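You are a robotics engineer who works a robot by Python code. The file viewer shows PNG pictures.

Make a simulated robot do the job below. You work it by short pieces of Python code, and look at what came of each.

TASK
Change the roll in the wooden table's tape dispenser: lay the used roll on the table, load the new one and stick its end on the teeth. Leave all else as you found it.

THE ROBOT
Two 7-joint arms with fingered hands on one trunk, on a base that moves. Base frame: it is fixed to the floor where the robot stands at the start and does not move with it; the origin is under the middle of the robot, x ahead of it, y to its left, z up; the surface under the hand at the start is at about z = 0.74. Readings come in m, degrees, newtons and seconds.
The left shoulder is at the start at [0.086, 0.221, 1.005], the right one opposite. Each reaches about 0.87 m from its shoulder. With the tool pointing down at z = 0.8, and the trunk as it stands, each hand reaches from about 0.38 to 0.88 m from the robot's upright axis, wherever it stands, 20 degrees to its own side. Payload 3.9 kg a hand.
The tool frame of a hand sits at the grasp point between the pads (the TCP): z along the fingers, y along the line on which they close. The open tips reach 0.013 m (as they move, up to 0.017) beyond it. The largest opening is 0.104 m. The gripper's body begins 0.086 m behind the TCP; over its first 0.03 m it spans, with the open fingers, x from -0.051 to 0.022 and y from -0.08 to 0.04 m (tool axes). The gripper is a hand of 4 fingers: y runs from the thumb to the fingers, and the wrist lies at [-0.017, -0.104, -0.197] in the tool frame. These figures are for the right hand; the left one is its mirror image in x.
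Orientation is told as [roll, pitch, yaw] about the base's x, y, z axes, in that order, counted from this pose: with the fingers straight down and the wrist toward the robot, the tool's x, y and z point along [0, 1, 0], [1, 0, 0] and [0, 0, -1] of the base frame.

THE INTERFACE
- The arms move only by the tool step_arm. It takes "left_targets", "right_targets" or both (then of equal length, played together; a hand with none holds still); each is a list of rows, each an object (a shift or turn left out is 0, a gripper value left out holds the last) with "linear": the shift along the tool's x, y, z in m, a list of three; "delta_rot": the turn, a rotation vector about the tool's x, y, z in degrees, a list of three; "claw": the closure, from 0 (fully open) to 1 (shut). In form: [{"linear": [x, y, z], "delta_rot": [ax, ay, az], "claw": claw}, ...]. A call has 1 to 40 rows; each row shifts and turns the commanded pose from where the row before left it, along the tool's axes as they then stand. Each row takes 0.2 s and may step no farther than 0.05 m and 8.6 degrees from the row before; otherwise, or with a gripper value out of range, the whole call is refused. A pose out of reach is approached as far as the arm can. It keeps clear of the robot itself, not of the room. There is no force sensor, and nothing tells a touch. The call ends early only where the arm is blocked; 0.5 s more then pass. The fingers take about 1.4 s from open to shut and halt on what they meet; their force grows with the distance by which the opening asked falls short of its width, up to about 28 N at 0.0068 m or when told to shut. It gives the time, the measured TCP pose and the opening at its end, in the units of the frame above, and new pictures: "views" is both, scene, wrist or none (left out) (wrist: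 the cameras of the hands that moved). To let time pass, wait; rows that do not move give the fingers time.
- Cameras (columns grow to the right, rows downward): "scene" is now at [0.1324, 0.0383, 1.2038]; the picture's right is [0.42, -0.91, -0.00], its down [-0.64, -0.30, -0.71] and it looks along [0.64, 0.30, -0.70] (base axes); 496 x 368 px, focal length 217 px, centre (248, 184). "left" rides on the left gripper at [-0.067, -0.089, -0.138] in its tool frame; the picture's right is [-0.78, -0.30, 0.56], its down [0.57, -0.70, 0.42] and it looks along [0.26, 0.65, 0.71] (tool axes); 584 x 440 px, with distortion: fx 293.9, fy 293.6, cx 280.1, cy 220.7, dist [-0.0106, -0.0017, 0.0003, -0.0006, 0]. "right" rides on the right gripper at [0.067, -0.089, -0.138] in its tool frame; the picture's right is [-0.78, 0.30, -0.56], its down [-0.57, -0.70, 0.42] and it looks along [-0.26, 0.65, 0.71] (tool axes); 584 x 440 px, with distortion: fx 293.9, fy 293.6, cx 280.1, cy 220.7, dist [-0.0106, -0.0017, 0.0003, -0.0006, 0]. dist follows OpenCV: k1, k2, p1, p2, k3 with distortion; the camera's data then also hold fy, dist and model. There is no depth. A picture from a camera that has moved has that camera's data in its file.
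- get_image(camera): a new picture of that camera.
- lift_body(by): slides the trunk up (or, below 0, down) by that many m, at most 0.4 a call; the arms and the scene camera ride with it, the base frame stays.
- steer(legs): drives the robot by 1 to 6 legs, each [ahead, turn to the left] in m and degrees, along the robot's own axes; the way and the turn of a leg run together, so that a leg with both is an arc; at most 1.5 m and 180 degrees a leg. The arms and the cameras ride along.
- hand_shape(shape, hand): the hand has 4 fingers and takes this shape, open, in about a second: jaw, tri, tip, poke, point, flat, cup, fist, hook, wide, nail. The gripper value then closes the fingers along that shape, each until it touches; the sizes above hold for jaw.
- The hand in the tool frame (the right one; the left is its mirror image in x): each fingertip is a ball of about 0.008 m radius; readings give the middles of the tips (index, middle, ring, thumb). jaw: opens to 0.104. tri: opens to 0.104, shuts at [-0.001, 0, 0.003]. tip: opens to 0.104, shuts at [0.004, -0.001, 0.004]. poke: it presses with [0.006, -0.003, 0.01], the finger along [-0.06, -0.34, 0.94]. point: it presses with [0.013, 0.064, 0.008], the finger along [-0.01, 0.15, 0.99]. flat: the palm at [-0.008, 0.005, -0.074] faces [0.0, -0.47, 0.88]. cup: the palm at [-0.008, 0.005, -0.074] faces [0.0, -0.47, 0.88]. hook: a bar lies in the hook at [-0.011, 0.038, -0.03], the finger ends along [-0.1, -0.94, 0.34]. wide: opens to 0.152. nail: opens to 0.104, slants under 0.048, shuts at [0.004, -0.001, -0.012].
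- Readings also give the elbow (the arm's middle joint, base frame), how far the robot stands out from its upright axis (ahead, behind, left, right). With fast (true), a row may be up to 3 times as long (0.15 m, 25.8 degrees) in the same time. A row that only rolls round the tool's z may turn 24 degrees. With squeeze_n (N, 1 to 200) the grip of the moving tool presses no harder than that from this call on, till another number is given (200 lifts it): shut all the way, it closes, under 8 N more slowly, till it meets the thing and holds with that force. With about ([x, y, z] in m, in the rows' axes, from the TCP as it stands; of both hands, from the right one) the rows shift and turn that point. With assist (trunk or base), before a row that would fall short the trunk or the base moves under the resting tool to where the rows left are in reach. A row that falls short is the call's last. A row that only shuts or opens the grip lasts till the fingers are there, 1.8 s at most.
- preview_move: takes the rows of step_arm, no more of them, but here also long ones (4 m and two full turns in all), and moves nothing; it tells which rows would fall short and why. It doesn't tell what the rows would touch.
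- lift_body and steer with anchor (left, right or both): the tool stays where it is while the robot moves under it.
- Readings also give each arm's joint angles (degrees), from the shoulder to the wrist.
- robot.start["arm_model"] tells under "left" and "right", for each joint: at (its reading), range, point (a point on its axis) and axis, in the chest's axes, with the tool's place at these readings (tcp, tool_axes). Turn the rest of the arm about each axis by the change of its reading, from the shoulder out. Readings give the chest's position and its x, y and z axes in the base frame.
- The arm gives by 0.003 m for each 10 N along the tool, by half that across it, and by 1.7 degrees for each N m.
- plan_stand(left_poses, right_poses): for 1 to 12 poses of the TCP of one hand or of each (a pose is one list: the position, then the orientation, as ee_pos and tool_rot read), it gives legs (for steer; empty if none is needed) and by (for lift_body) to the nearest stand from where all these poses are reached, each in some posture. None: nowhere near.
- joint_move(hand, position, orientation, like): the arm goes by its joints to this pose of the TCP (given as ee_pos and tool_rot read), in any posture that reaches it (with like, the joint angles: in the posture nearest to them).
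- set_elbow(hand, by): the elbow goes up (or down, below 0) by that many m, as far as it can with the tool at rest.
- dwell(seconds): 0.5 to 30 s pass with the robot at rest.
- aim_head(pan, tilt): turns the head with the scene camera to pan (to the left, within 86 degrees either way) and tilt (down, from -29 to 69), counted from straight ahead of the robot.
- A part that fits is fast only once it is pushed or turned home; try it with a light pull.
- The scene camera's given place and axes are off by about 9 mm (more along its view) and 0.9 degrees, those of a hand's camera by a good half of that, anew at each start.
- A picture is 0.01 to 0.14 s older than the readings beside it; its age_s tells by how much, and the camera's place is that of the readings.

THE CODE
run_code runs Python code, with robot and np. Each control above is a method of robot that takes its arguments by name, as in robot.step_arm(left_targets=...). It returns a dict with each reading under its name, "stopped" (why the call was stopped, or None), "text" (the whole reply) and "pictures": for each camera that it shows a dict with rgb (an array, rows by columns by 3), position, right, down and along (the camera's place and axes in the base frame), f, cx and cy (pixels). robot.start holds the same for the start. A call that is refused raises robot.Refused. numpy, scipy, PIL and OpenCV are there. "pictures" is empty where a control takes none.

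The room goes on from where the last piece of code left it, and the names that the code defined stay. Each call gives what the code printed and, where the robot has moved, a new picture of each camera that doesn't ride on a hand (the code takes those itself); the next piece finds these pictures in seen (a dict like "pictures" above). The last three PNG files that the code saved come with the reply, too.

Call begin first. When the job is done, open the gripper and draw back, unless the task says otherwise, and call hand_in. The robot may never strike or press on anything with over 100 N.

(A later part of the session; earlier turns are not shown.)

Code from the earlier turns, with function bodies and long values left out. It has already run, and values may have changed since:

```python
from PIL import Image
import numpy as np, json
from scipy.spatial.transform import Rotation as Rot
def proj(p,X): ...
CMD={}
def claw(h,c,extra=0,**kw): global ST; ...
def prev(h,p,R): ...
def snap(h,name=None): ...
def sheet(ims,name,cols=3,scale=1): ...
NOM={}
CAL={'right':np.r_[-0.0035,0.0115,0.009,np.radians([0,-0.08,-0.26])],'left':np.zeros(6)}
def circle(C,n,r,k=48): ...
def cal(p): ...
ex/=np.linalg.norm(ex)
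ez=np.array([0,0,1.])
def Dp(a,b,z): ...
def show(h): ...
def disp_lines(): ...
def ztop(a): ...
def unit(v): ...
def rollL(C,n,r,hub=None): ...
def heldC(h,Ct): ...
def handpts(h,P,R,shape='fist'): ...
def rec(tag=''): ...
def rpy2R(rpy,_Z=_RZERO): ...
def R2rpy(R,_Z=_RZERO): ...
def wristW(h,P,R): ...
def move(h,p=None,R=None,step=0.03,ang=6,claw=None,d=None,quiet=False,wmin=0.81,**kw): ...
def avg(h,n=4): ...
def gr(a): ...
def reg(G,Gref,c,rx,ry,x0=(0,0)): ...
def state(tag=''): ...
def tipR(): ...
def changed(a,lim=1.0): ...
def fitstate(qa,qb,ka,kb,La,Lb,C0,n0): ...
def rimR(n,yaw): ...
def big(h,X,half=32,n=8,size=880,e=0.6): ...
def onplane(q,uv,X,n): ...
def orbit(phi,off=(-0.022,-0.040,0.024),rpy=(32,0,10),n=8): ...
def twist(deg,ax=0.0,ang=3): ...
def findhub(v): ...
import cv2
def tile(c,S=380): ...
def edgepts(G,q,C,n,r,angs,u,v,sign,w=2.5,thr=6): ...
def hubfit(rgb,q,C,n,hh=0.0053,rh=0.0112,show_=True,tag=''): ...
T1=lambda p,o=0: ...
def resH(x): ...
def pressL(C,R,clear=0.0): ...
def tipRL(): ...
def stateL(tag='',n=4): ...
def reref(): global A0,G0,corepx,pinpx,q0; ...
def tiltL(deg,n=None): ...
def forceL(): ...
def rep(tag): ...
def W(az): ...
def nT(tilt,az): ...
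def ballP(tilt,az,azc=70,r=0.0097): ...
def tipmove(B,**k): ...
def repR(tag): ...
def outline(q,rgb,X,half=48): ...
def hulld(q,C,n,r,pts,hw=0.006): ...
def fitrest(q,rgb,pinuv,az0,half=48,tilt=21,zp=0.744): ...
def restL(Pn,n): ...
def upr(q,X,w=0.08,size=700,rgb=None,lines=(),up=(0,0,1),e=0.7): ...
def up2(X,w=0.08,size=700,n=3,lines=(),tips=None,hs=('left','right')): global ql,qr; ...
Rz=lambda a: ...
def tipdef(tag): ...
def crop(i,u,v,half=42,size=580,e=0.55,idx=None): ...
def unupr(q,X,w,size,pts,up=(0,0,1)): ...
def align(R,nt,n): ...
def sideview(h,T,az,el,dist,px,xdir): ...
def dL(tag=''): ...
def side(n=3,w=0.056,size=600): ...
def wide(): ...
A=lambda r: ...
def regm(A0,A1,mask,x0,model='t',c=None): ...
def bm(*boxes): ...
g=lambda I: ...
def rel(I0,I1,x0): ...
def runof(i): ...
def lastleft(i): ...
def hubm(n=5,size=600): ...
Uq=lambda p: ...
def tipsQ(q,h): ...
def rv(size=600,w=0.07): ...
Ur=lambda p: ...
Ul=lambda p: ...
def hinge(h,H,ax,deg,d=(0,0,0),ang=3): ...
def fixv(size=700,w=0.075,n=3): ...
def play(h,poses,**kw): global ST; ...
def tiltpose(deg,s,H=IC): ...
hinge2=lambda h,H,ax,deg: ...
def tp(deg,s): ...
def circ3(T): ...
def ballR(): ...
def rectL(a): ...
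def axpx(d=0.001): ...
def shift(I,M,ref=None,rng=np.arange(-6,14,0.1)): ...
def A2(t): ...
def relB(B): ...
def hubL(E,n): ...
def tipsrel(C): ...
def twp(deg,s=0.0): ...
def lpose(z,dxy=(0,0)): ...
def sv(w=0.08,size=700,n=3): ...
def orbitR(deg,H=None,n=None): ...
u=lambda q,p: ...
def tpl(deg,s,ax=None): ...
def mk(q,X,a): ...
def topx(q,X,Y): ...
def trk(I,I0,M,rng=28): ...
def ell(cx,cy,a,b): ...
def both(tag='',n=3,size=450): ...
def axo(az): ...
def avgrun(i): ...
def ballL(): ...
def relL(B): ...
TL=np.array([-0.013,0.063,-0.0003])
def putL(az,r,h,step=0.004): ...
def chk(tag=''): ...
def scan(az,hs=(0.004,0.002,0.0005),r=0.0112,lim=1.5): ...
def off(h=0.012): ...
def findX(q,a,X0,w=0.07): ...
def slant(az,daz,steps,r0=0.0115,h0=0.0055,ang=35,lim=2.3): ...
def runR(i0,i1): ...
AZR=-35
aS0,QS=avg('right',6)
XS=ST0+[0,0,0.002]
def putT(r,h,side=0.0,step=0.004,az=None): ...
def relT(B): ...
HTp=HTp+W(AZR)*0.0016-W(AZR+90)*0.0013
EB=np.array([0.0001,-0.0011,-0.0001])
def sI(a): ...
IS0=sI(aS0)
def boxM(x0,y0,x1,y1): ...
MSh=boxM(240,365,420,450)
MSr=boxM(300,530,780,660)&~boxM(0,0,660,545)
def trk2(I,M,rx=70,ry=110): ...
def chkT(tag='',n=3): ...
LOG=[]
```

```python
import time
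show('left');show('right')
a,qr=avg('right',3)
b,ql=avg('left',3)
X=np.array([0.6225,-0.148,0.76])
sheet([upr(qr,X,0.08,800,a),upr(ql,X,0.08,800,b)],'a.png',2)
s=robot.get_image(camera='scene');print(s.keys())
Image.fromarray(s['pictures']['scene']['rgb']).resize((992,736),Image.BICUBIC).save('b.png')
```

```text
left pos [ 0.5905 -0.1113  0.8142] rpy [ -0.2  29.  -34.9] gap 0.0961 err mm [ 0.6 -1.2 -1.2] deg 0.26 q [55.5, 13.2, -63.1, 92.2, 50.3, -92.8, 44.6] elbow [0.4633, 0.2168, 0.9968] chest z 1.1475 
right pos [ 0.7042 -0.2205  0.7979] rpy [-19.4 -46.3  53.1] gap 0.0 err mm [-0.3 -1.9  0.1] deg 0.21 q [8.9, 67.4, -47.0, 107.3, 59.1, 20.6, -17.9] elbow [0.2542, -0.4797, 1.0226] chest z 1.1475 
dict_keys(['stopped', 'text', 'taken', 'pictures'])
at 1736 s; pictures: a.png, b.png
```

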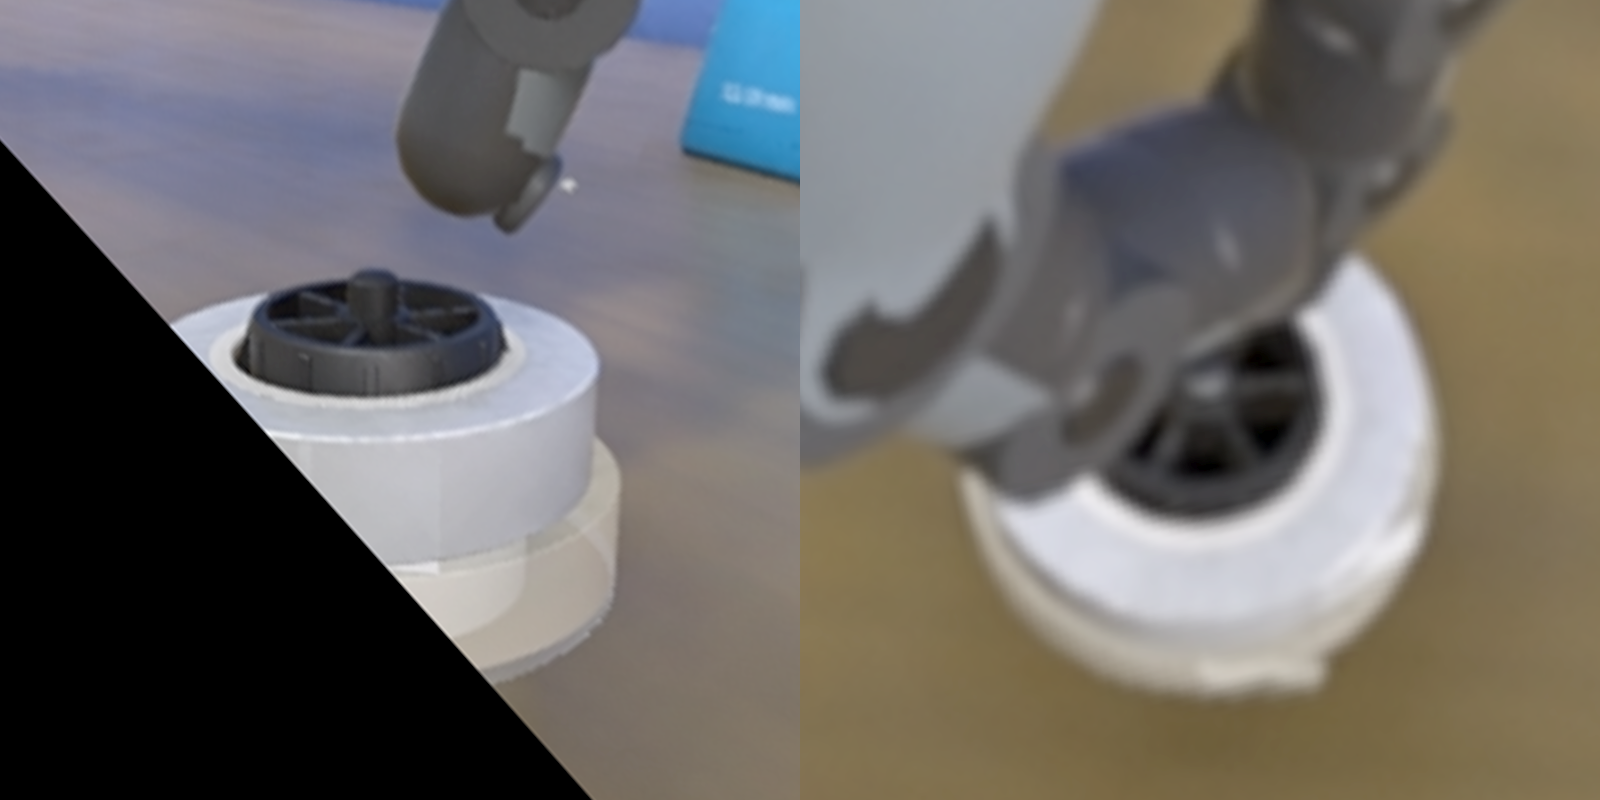

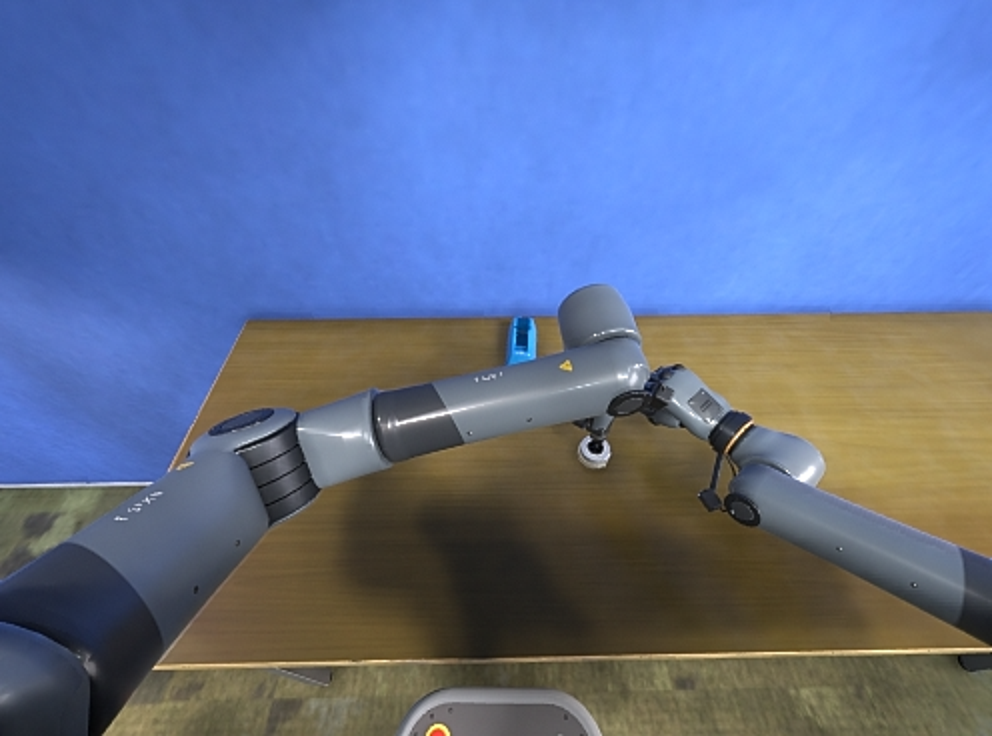

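```python
move('left',d=[0,0,0.05],quiet=True)
move('left',[0.60,-0.12,0.87],[0,0,-35],quiet=True)
ST=robot.hand_shape(shape='tri',hand='left');claw('left',0.42)
SC=np.array([0.6225,-0.148,0.7598])
L=rollL(SC,ez,0.0223,hub=[0.0092])+[(circle(SC+ez*o,ez,0.0242),'lime') for o in(-0.006,-0.018)]
sheet(up2(SC,0.08,800,lines=L),'a.png',2);show('left')
```

```text
left gap 0.0521 tips [[-0.01, 0.0358, 0.003], [0.0105, 0.0356, 0.0031], [0.0296, -0.0068, -0.0566], [0.0006, -0.0307, 0.0025]] None
left pos [ 0.5998 -0.1204  0.8704] rpy [  0.    0.1 -34.8] gap 0.0521 err mm [-0.2 -0.4  0.4] deg 0.22 q [48.1, 23.5, -64.8, 114.3, 25.6, -80.5, 53.0] elbow [0.4394, 0.2808, 0.9766] chest z 1.1475
at 1740 s; pictures: scene, a.png
```

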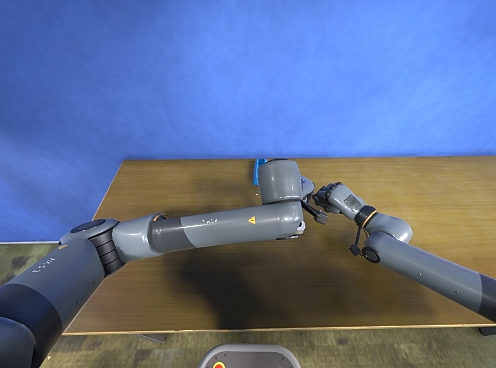

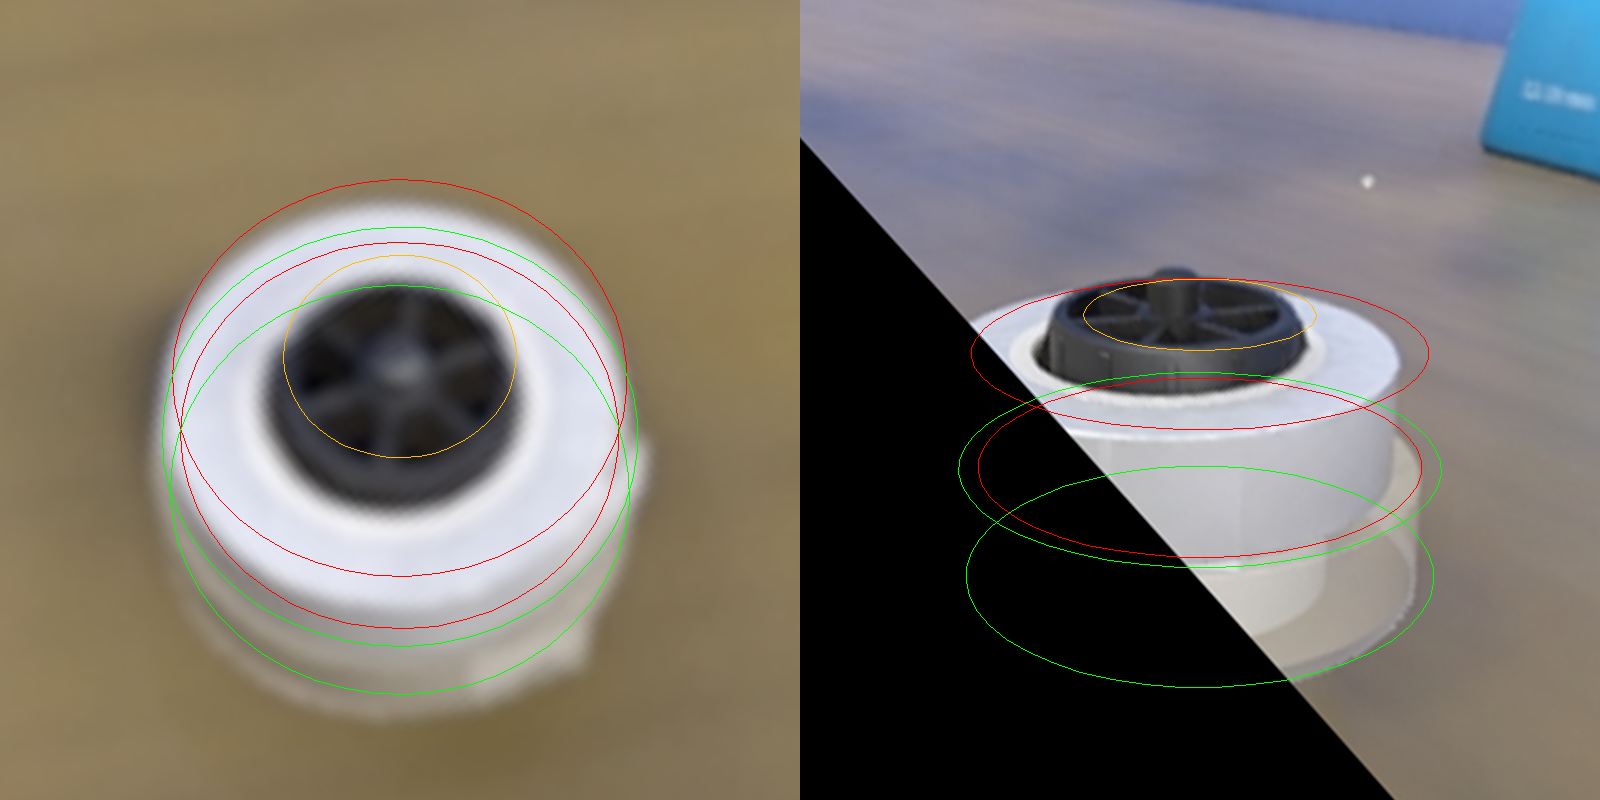

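```python
SC=np.array([0.6200,-0.1465,0.7598])
sl=(ztop(0.0)-ztop(-0.05))/0.05;print('slope',np.degrees(np.arctan(sl)))
nD=unit(ez-sl*ex);TD=Rot.from_rotvec(unit(np.cross(ez,nD))*np.arctan(sl)).as_matrix()
AB=Dp(-0.02,0,ztop(-0.02))      # point on the walls' plane
AU=AB+nD*0.018                   # used roll centre on the anvil
print(AB,AU)
P,R=CMD['right'];cam=P+R@NOM['right'][0];print('cam rel',cam-SC,np.linalg.norm(cam-SC),'px',proj(qr,SC+ez*0.008))
for dz in(-20,-30,-40):
    Pn=AU+Rz(dz)@(P-SC);Rn=Rz(dz)@R
    hp=handpts('right',Pn,Rn);print(dz,Pn,np.round(R2rpy(Rn)),'xmax',hp[:,0].max().round(3),'ymax',hp[:,1].max().round(3),'wrist',wristW('right',Pn,Rn))
for yaw in(-65,25):
    print(yaw,robot.plan_stand(left_poses=[list(AU+nD*0.004)+list(R2rpy(TD@rpy2R([0,0,yaw])))])['text'][:200])
Rp=TD@rpy2R([0,29,-65]);Pp=AU+nD*0.018-Rp@TL
print(robot.plan_stand(left_poses=[list(Pp)+list(R2rpy(Rp))])['text'][:200],wristW('left',Pp,Rp))
```

```text
slope 6.107411227860581
[ 0.8423 -0.0386  0.7879] [ 0.8404 -0.0385  0.8058]
cam rel [-0.0865 -0.1183  0.0479] 0.15417227083926213 px [[ 51.9547 162.4962]]
-20 [ 0.8951 -0.1351  0.8437] [-20. -46.  33.] xmax 0.928 ymax -0.093 wrist [ 0.692  -0.2086  0.9008]
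-30 [ 0.8775 -0.1431  0.8437] [-20. -46.  23.] xmax 0.904 ymax -0.099 wrist [ 0.6647 -0.1802  0.9008]
-40 [ 0.8588 -0.148   0.8437] [-20. -46.  13.] xmax 0.88 ymax -0.091 wrist [ 0.6428 -0.1476  0.9008]
-65 legs: [[0.15, 0.0]]
by: 0.0
25 legs: [[0.0, -45.0], [0.1061, 0.0], [0.0, 45.0]]
by: 0.0
legs: [[0.15, 0.0]]
by: 0.0 [0.8174 0.0218 1.0755]
at 1740 s; pictures: scene
```

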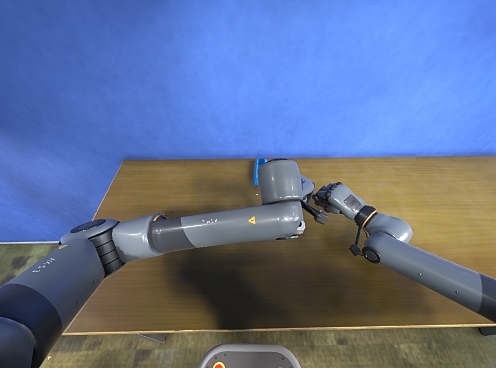

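```python
print(ST['text'])
am=robot.start['arm_model']['left'];print({k:(v if k in('tcp',) else '') for k,v in am.items()} if isinstance(am,dict) else am)
prev('left',AU+nD*0.03,TD@rpy2R([0,0,-35]));
prev('left',AU+nD*0.03,TD@rpy2R([0,0,-65]));
prev('left',Pp+nD*0.01,Rp);
```

```text
time_s: 1740.4
left_ee_pos: [0.5998, -0.1204, 0.8704]
left_tool_rot: [0.0, 0.1, -34.8]
left_finger_gap: 0.0521
left_shape: tri
left_fingertips: [[-0.01, 0.0358, 0.003], [0.0105, 0.0356, 0.0031], [0.0296, -0.0068, -0.0566], [0.0006, -0.0307, 0.0025]]
left_joint angles: [48.1, 23.5, -64.8, 114.3, 25.6, -80.5, 53.0]
left_elbow: [0.4394, 0.2808, 0.9766]
right_ee_pos: [0.7042, -0.2205, 0.798]
right_tool_rot: [-19.4, -46.3, 53.1]
right_finger_gap: 0.0
right_shape: fist
right_fingertips: [[0.0078, -0.005, -0.0551], [-0.0113, -0.0072, -0.0558], [-0.0303, -0.0095, -0.062], [0.0221, 0.0174, -0.0195]]
right_joint angles: [8.9, 67.4, -47.0, 107.3, 59.1, 20.6, -17.9]
right_elbow: [0.2542, -0.4797, 1.0226]
left joints allow a turn about the tool's z of: [220.0, -110.0]
trunk travel left (down, up): [-0.6, 0.34]
robot x, y, heading: [0.1268, -0.0019, -0.1]
stands out: [0.593, 0.235, 0.341, 0.555]
chest position: [0.1294, -0.0001, 1.1475]
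chest axes: [[1.0, -0.0017, -0.0001], [0.0017, 1.0, 0.0001], [0.0001, -0.0001, 1.0]]
head pan, tilt: [0.0, 50.0]
{'at': '', 'range': '', 'point': '', 'axis': '', 'slides': '', 'tcp': [0.5551, 0.1578, -0.1277], 'tool_axes': ''}
every row is in reach
left fingertips at the last pose, as now bent (base frame): [[0.862, -0.068, 0.835], [0.875, -0.051, 0.837], [0.843, -0.01, 0.892], [0.811, -0.02, 0.83]]
every row is in reach
left fingertips at the last pose, as now bent (base frame): [[0.845, -0.076, 0.833], [0.864, -0.068, 0.836], [0.856, -0.02, 0.893], [0.824, -0.009, 0.832]]
every row is in reach
left fingertips at the last pose, as now bent (base frame): [[0.829, -0.014, 0.843], [0.849, -0.007, 0.845], [0.854, 0.011, 0.918], [0.809, 0.044, 0.875]]
at 1740 s; pictures: scene
```

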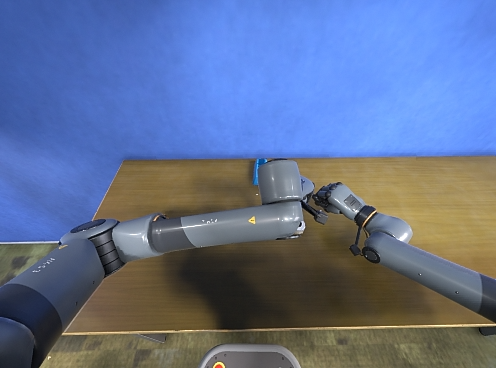

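```python
P,R=CMD['right'];PW=AU+Rz(-30)@(P-SC);RW=Rz(-30)@R
move('right',d=[0,-0.01,0.07],quiet=True);show('right')
move('right',PW+[0,-0.01,0.02],RW,quiet=True);show('right')
move('right',PW,RW,quiet=True);show('right')
a,qr=avg('right',2)
sheet([upr(qr,AU-ez*0.01,0.14,900,a,disp_lines()+rollL(AU,nD,0.0223)+[(circle(AB,nD,0.0242),'lime')])],'a.png',1)
```

```text
right pos [ 0.7037 -0.2283  0.8666] rpy [-19.4 -46.2  53.2] gap 0.0 err mm [-0.8  0.3 -1.2] deg 0.21 q [4.1, 73.9, -35.7, 116.6, 63.8, 14.0, -17.0] elbow [0.2375, -0.4968, 1.0516] chest z 1.1475 
STOPPED None [('right hand out of reach, approached as far as the arm can', 'row 7 (row 7: the arm would meet the other arm; short by 0.008 m and 1.0 degrees)')]
right pos [ 0.8695 -0.1549  0.8643] rpy [-19.5 -46.5  24.7] gap 0.0 err mm [0. 0. 0.] deg 0.0 q [22.0, 25.3, -28.2, 76.7, -55.5, -15.5, 76.1] elbow [0.3372, -0.327, 0.9127] chest z 1.1477 
Traceback (most recent call last):
  File "code438", line 3, in <module>
    move('right',PW+[0,-0.01,0.02],RW,quiet=True);show('right')
    ~~~~^^^^^^^^^^^^^^^^^^^^^^^^^^^^^^^^^^^^^^^^^
  File "code177", line 12, in move
    return _move0(h,p1,Rb,step,ang,claw,None,quiet,**kw)
  File "code8", line 15, in move
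    raise RuntimeError('move cut short')
RuntimeError: move cut short
at 1746 s; pictures: scene
```

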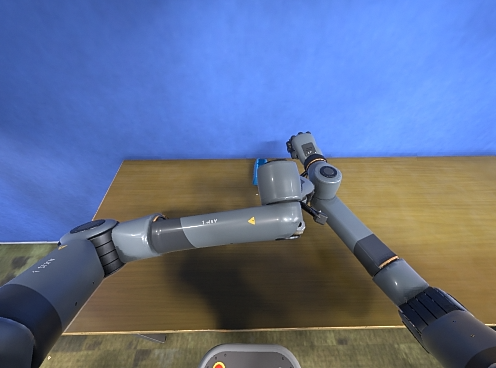

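```python
move('left',[0.60,-0.02,0.89],[0,0,-35],quiet=True)
move('right',PW,RW,quiet=True);show('right')
ST=robot.hand_shape(shape='point',hand='left')
move('left',Pp+nD*0.03,Rp,quiet=True);show('left')
move('left',Pp+nD*0.005,Rp,quiet=True);show('left')
a,qr=avg('right',2);b,ql=avg('left',2)
L=disp_lines()+rollL(AU,nD,0.0223)+[(circle(AB,nD,0.0242),'lime')]
sheet([upr(qr,AU-ez*0.005,0.12,800,a,L),upr(ql,AU-ez*0.005,0.12,800,b,L)],'a.png',2)
```

```text
right pos [ 0.8786 -0.145   0.8443] rpy [-20.2 -46.   23.4] gap 0.0 err mm [ 1.1 -1.9  0.6] deg 0.56 q [22.5, 18.5, -23.9, 70.3, -66.7, -13.7, 80.1] elbow [0.3412, -0.2938, 0.9002] chest z 1.147 
left pos [0.8218 0.0167 0.8845] rpy [  5.8  25.9 -62.4] gap 0.0 err mm [ 1.2 -0.9  2.5] deg 0.19 q [78.6, 13.6, -59.0, 44.3, 70.9, -78.9, -22.6] elbow [0.5033, 0.1895, 1.1108] chest z 1.1467 
left pos [0.8258 0.016  0.8576] rpy [  6.   25.8 -62.2] gap 0.0 err mm [ 2.5 -1.4  0.4] deg 0.17 q [78.0, 10.4, -59.8, 38.3, 70.5, -75.7, -25.1] elbow [0.5018, 0.1748, 1.1032] chest z 1.1468
at 1752 s; pictures: scene, a.png
```

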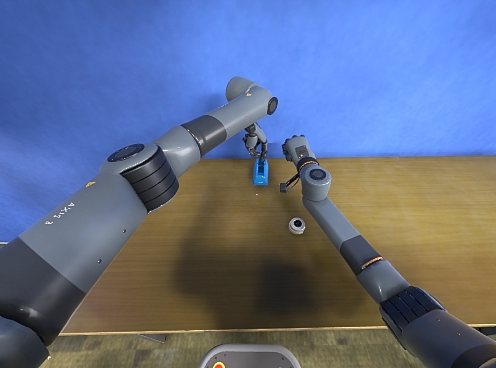

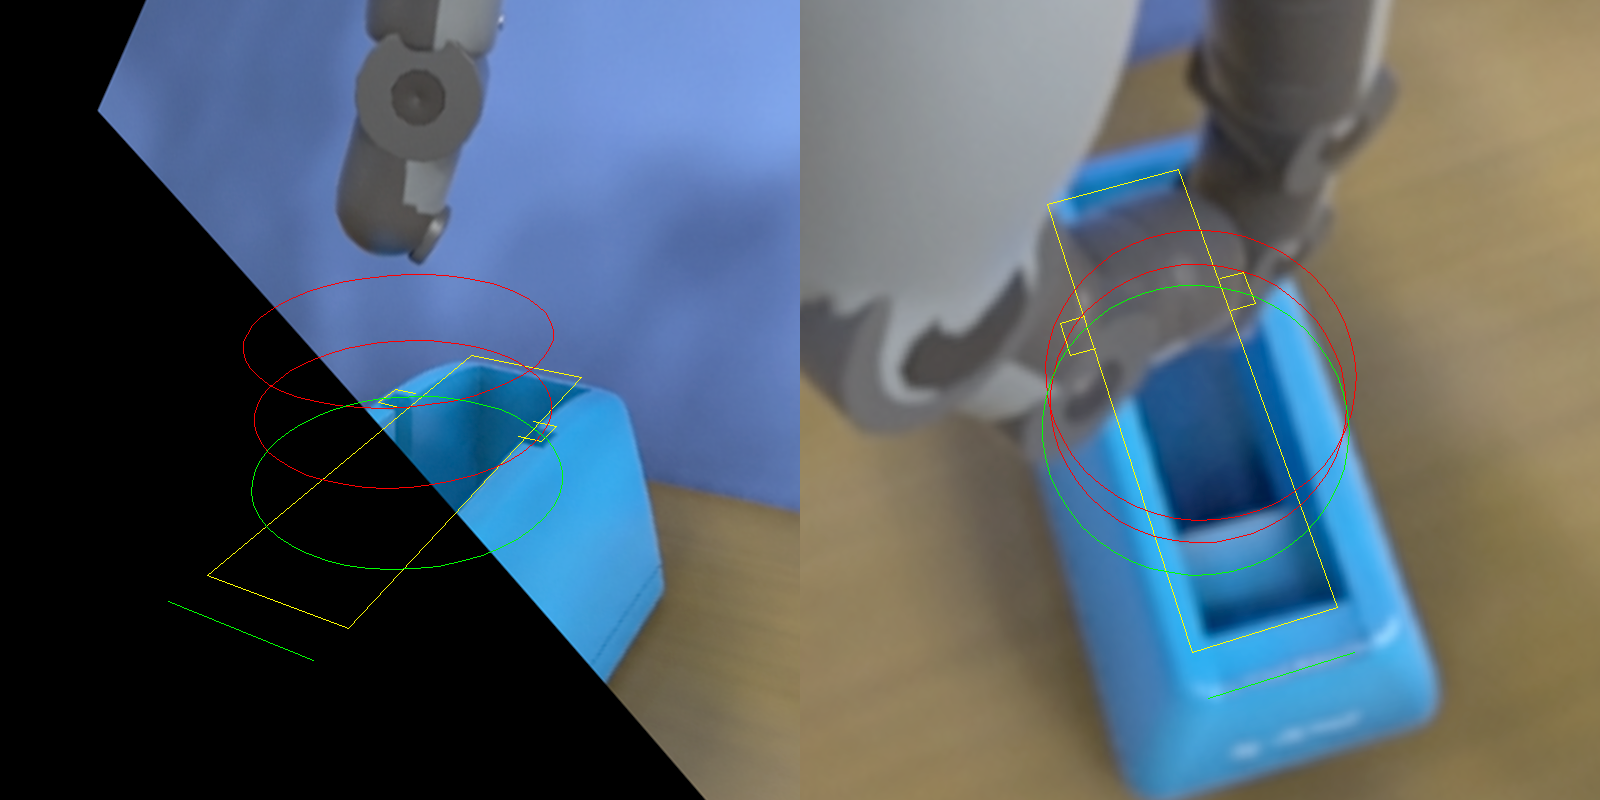

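```python
move('left',Pp+nD*0.06,Rp,quiet=True)
P,R=CMD['right'];cam=P+R@(NOM['right'][0]+CAL['right'][:3]);dn=np.array(qr['down'])
Q=Rot.from_rotvec(-dn*np.radians(9)).as_matrix()
PW2=cam+Q@(P-cam);RW2=Q@R;hp=handpts('right',PW2,RW2);print(PW2,R2rpy(RW2),hp.min(0),hp.max(0),wristW('right',PW2,RW2))
move('right',PW2,RW2,quiet=True);show('right')
a,qr=avg('right',3);b,ql=avg('left',3)
L=disp_lines()+[(circle(AB,nD,0.0242),'lime')]
sheet([upr(qr,AB,0.12,800,a,L),upr(qr,AB,0.12,800,a),upr(ql,AB,0.12,800,b,L),upr(ql,AB,0.12,800,b)],'a.png',2)
```

```text
[ 0.8784 -0.1271  0.8247] [-15.2689 -40.1859  26.1531] [ 0.7477 -0.1975  0.7927] [ 0.9143 -0.0861  0.9571] [ 0.6787 -0.1856  0.9062]
right pos [ 0.88   -0.1288  0.8254] rpy [-15.7 -40.1  26.1] gap 0.0 err mm [ 1.6 -1.7  0.7] deg 0.47 q [28.0, 26.7, -36.7, 70.1, -43.3, -14.9, 72.4] elbow [0.3661, -0.3237, 0.9277] chest z 1.1498
at 1753 s; pictures: scene, a.png
```

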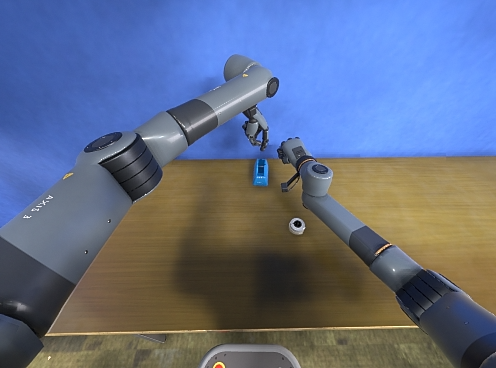

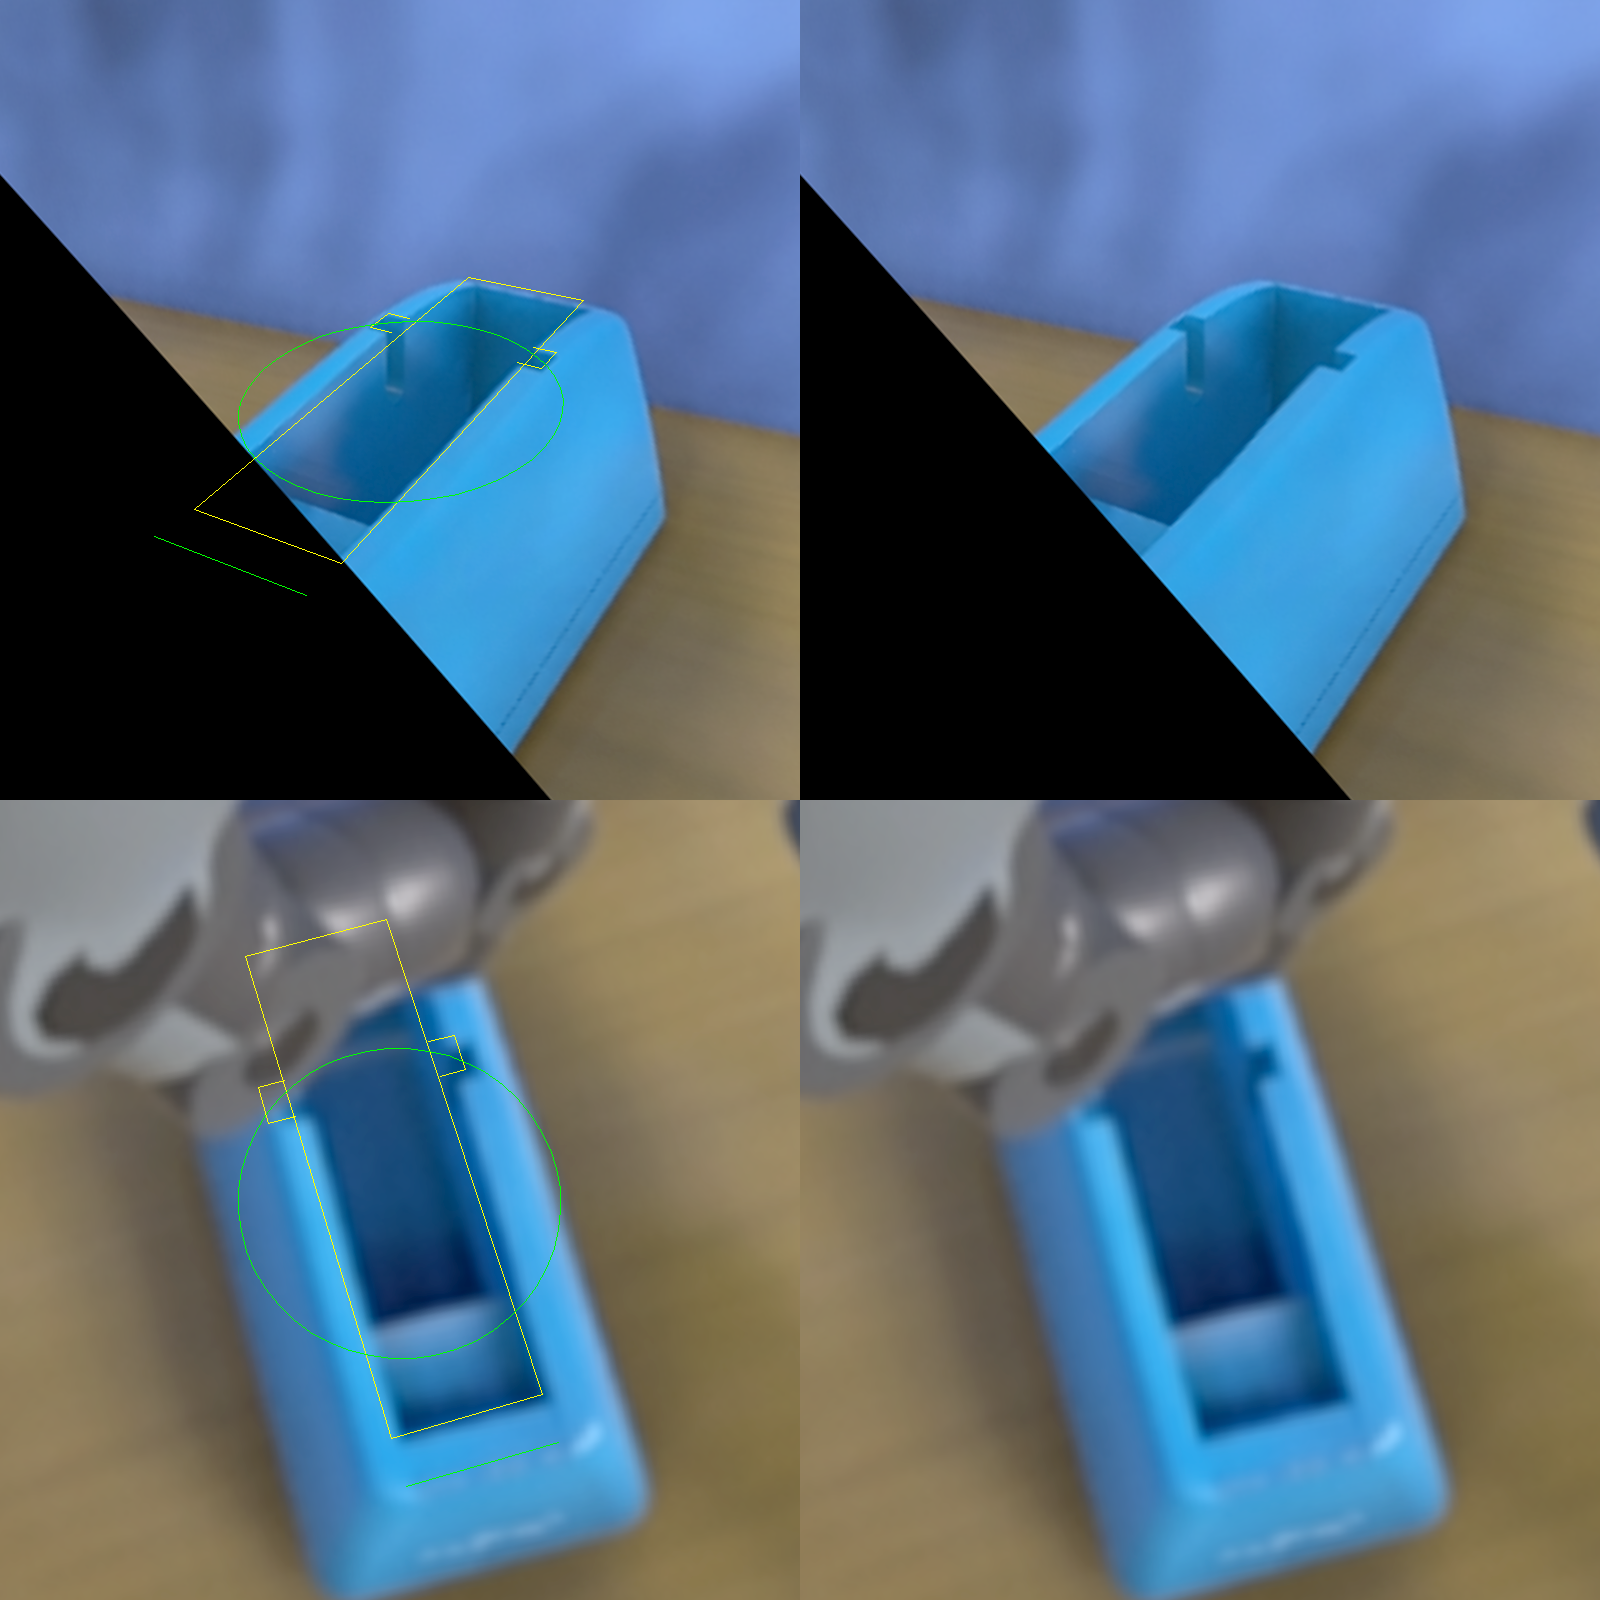

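```python
move('right',d=[-0.03,-0.17,0.03],quiet=True);show('right')
move('left',[0.66,-0.10,0.88],[0,0,-35],quiet=True)
ST=robot.hand_shape(shape='tri',hand='left');claw('left',0.42)
RG=rpy2R([0,0,-35]);CtL=np.array([0.001,0,0.004])
move('left',SC-RG@CtL+ez*0.04,RG,quiet=True)
move('left',SC-RG@CtL+ez*0.018,RG,step=0.01,quiet=True);show('left')
L=rollL(SC,ez,0.0223,hub=[0.0092])+[(circle(SC+ez*o,ez,0.0242),'lime') for o in(-0.006,-0.018)]
sheet(up2(SC,0.1,800,lines=L,tips=('left',(0,1,3))),'a.png',2)
```

```text
right pos [ 0.8479 -0.2992  0.8574] rpy [-15.7 -40.1  26. ] gap 0.0 err mm [-0.5 -2.1  2.7] deg 0.55 q [18.1, 47.3, -28.6, 79.3, -32.4, -2.4, 72.1] elbow [0.3083, -0.4215, 0.9623] chest z 1.1498 
left gap 0.0606 tips [[-0.0105, 0.0384, 0.0034], [0.0119, 0.0386, 0.0037], [0.0298, -0.0072, -0.0546], [0.0003, -0.0386, 0.0026]] None
left pos [ 0.6209 -0.1479  0.7826] rpy [  0.   0. -35.] gap 0.06 err mm [ 1.5 -0.6  0.8] deg 0.0 q [47.0, 18.6, -72.6, 98.8, 19.9, -67.3, 55.0] elbow [0.431, 0.2575, 0.9665] chest z 1.1464
at 1761 s; pictures: scene, a.png
```

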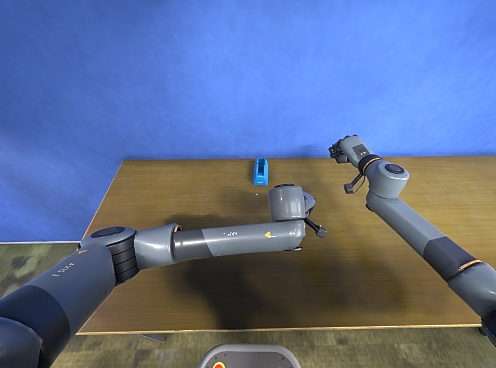

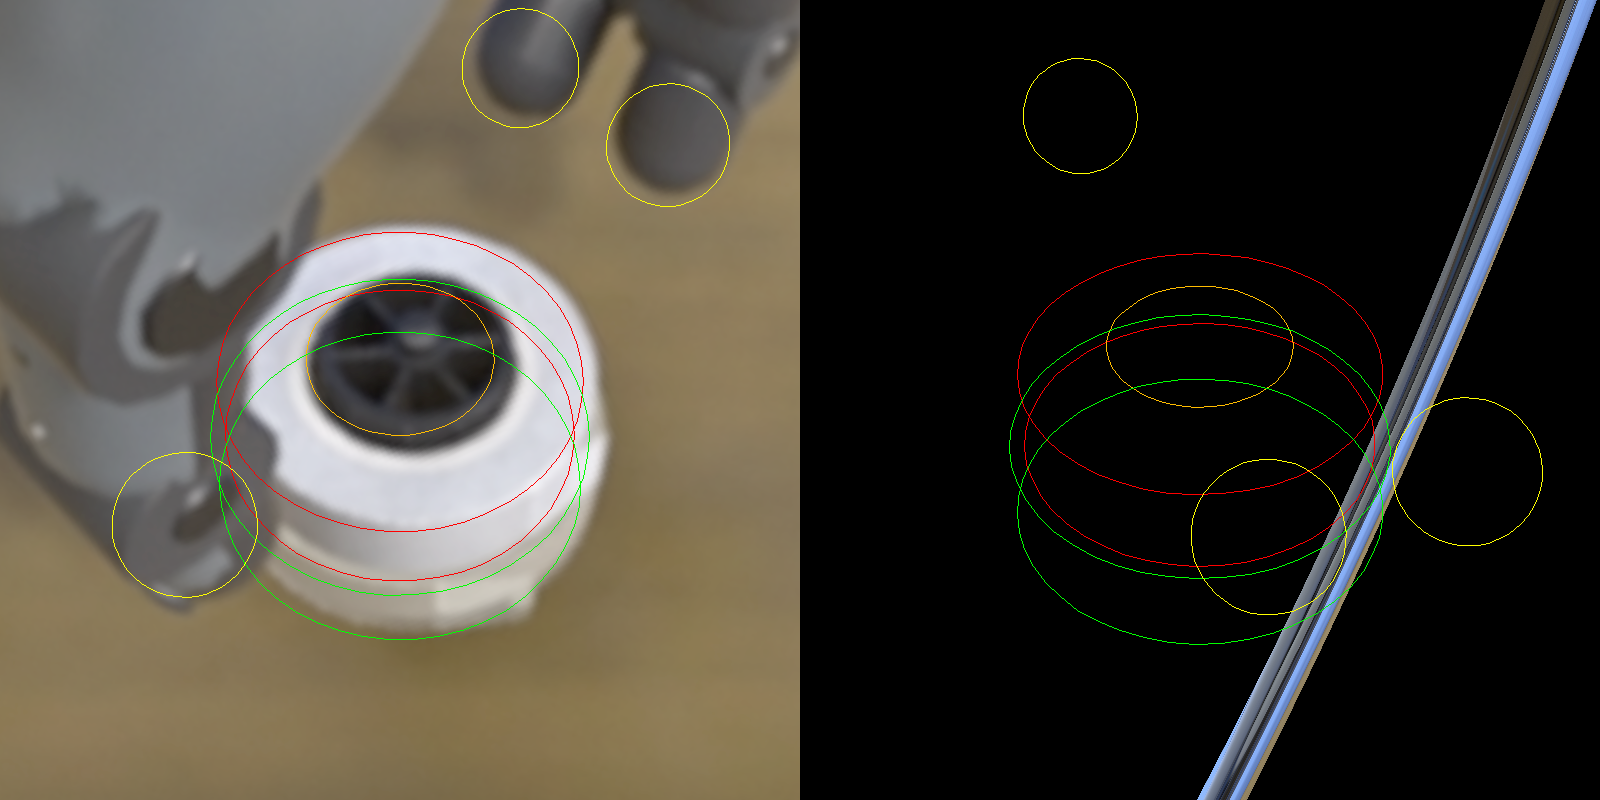

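```python
SC=SC+[0,-0.001,0]
move('left',SC-RG@CtL,RG,step=0.008,quiet=True);show('left')
claw('left',0.53);claw('left',1.0,extra=2,squeeze_n=10);print(tipRL())
ims=up2(heldC('left',CtL),0.09,700,hs=('left',),lines=rollL(heldC('left',CtL),ez,0.0223,hub=[0.0092]))
move('left',d=[0,0,0.008],step=0.004,quiet=True);show('left')
C=heldC('left',CtL)
ims+=up2(C,0.09,700,hs=('left',),lines=rollL(C,ez,0.0223,hub=[0.0092])+[(circle(C+ez*o,ez,0.0242),'lime') for o in(-0.006,-0.018)])
sheet(ims,'a.png',2)
```

```text
left pos [ 0.6217 -0.1503  0.7639] rpy [  0.   0. -35.] gap 0.06 err mm [ 2.3 -2.   0.1] deg 0.0 q [46.0, 17.7, -73.6, 96.3, 18.5, -65.1, 55.2] elbow [0.4306, 0.2547, 0.9591] chest z 1.1464 
left gap 0.0483 tips [[-0.0097, 0.0323, 0.0037], [0.0111, 0.031, 0.0041], [0.0298, -0.0072, -0.0546], [-0.0005, -0.033, 0.0025]] None
left gap 0.0375 tips [[-0.0093, 0.0258, 0.0031], [0.0111, 0.0267, 0.0042], [0.0296, -0.0059, -0.063], [-0.0002, -0.028, 0.0039]] None
28.1
left pos [ 0.6214 -0.1496  0.7731] rpy [  0.   0. -35.] gap 0.0365 err mm [ 2.  -1.3  1.3] deg 0.0 q [46.3, 18.0, -73.0, 97.4, 19.1, -66.2, 54.9] elbow [0.4297, 0.2545, 0.9613] chest z 1.1464
at 1766 s; pictures: scene, a.png
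```

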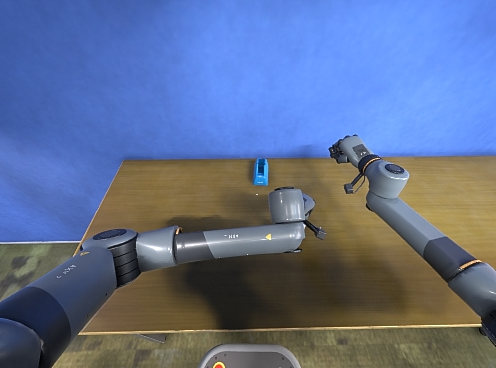

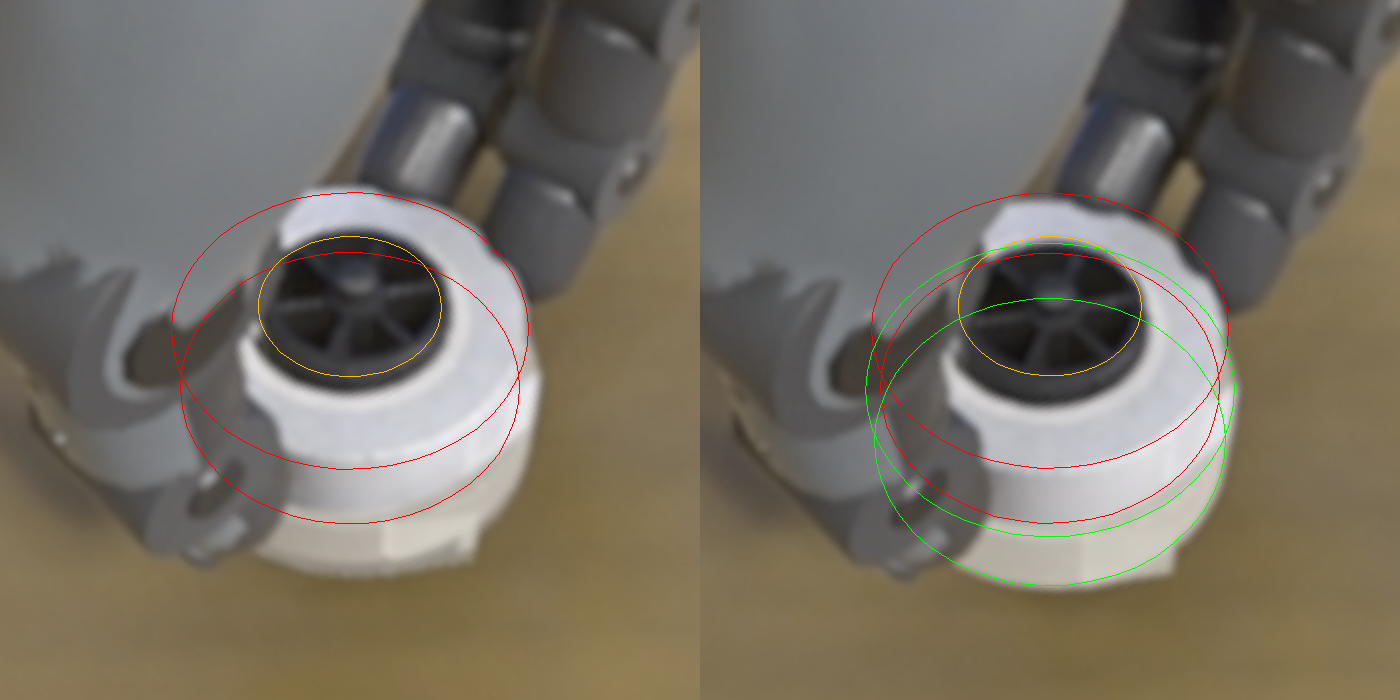

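```python
RA=TD@rpy2R([0,0,-65])
move('left',[0.70,-0.09,0.79],[0,0,-50],step=0.02,quiet=True)
move('left',[0.75,-0.06,0.835],RA,step=0.015,quiet=True)
move('left',AU+nD*0.018-RA@CtL,RA,step=0.015,quiet=True);show('left')
move('right',PW2+[0,-0.03,0.01],RW2,quiet=True);show('right')
move('right',PW2,RW2,quiet=True);show('right')
def stackL(C,n,top=0.0092): return rollL(C,n,0.0223,hub=[top])+[(circle(C+n*o,n,0.0242),'lime') for o in(-0.006,-0.018)]
C=heldC('left',CtL)
sheet(up2(C-nD*0.015,0.11,800,lines=stackL(C,nD)+disp_lines()),'a.png',2)
```

```text
left pos [ 0.8383 -0.039   0.828 ] rpy [  5.2  -3.2 -65.3] gap 0.0363 err mm [ 1.1 -0.2  0.5] deg 0.39 q [67.3, 22.6, -62.2, 59.5, 80.1, -46.7, -25.0] elbow [0.4907, 0.2517, 1.0672] chest z 1.1463 
right pos [ 0.8788 -0.1551  0.8373] rpy [-15.8 -40.1  26. ] gap 0.0 err mm [0.4 2.  2.6] deg 0.65 q [28.0, 32.3, -38.1, 73.4, -38.8, -14.8, 72.6] elbow [0.3644, -0.3507, 0.9359] chest z 1.1465 
right pos [ 0.8795 -0.1258  0.8251] rpy [-15.7 -39.9  26.1] gap 0.0 err mm [1.1 1.3 0.4] deg 0.55 q [28.2, 26.6, -37.0, 70.3, -42.7, -15.3, 71.9] elbow [0.367, -0.3237, 0.929] chest z 1.1462
at 1774 s; pictures: scene, a.png
```

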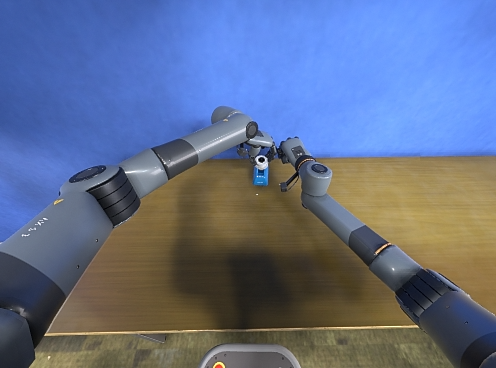

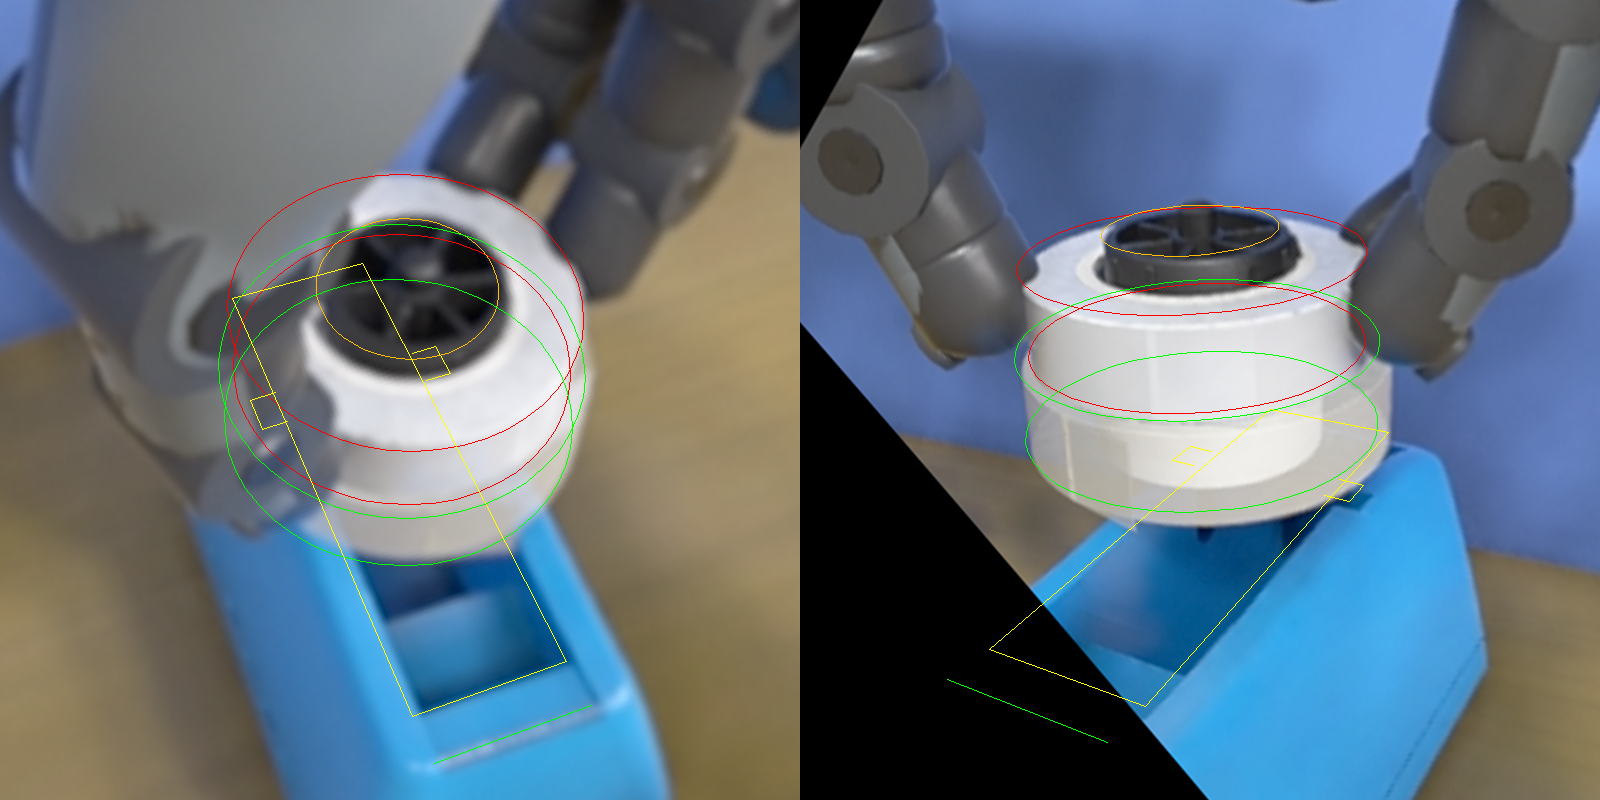

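```python
ims=[]
for h in(0.008,0.004,0.002,0.0005):
    move('left',AU+nD*h-RA@CtL+[-0.0005,0.0005,0],RA,step=0.005,quiet=True)
    a,qr=avg('right',2);q=cal(snap('left'));C=q['P']+q['R']@CtL
    print(h,np.round((C-AU)*1000,1))
    ims.append(upr(qr,AU-nD*0.01,0.09,700,a))
sheet(ims,'a.png',2)
```

```text
0.008 [-1.3 -0.5  8.4]
0.004 [-1.1 -0.5  4.1]
0.002 [ 0.2 -2.3  2.1]
0.0005 [ 0.2 -0.4  1.3]
at 1776 s; pictures: scene, a.png
```

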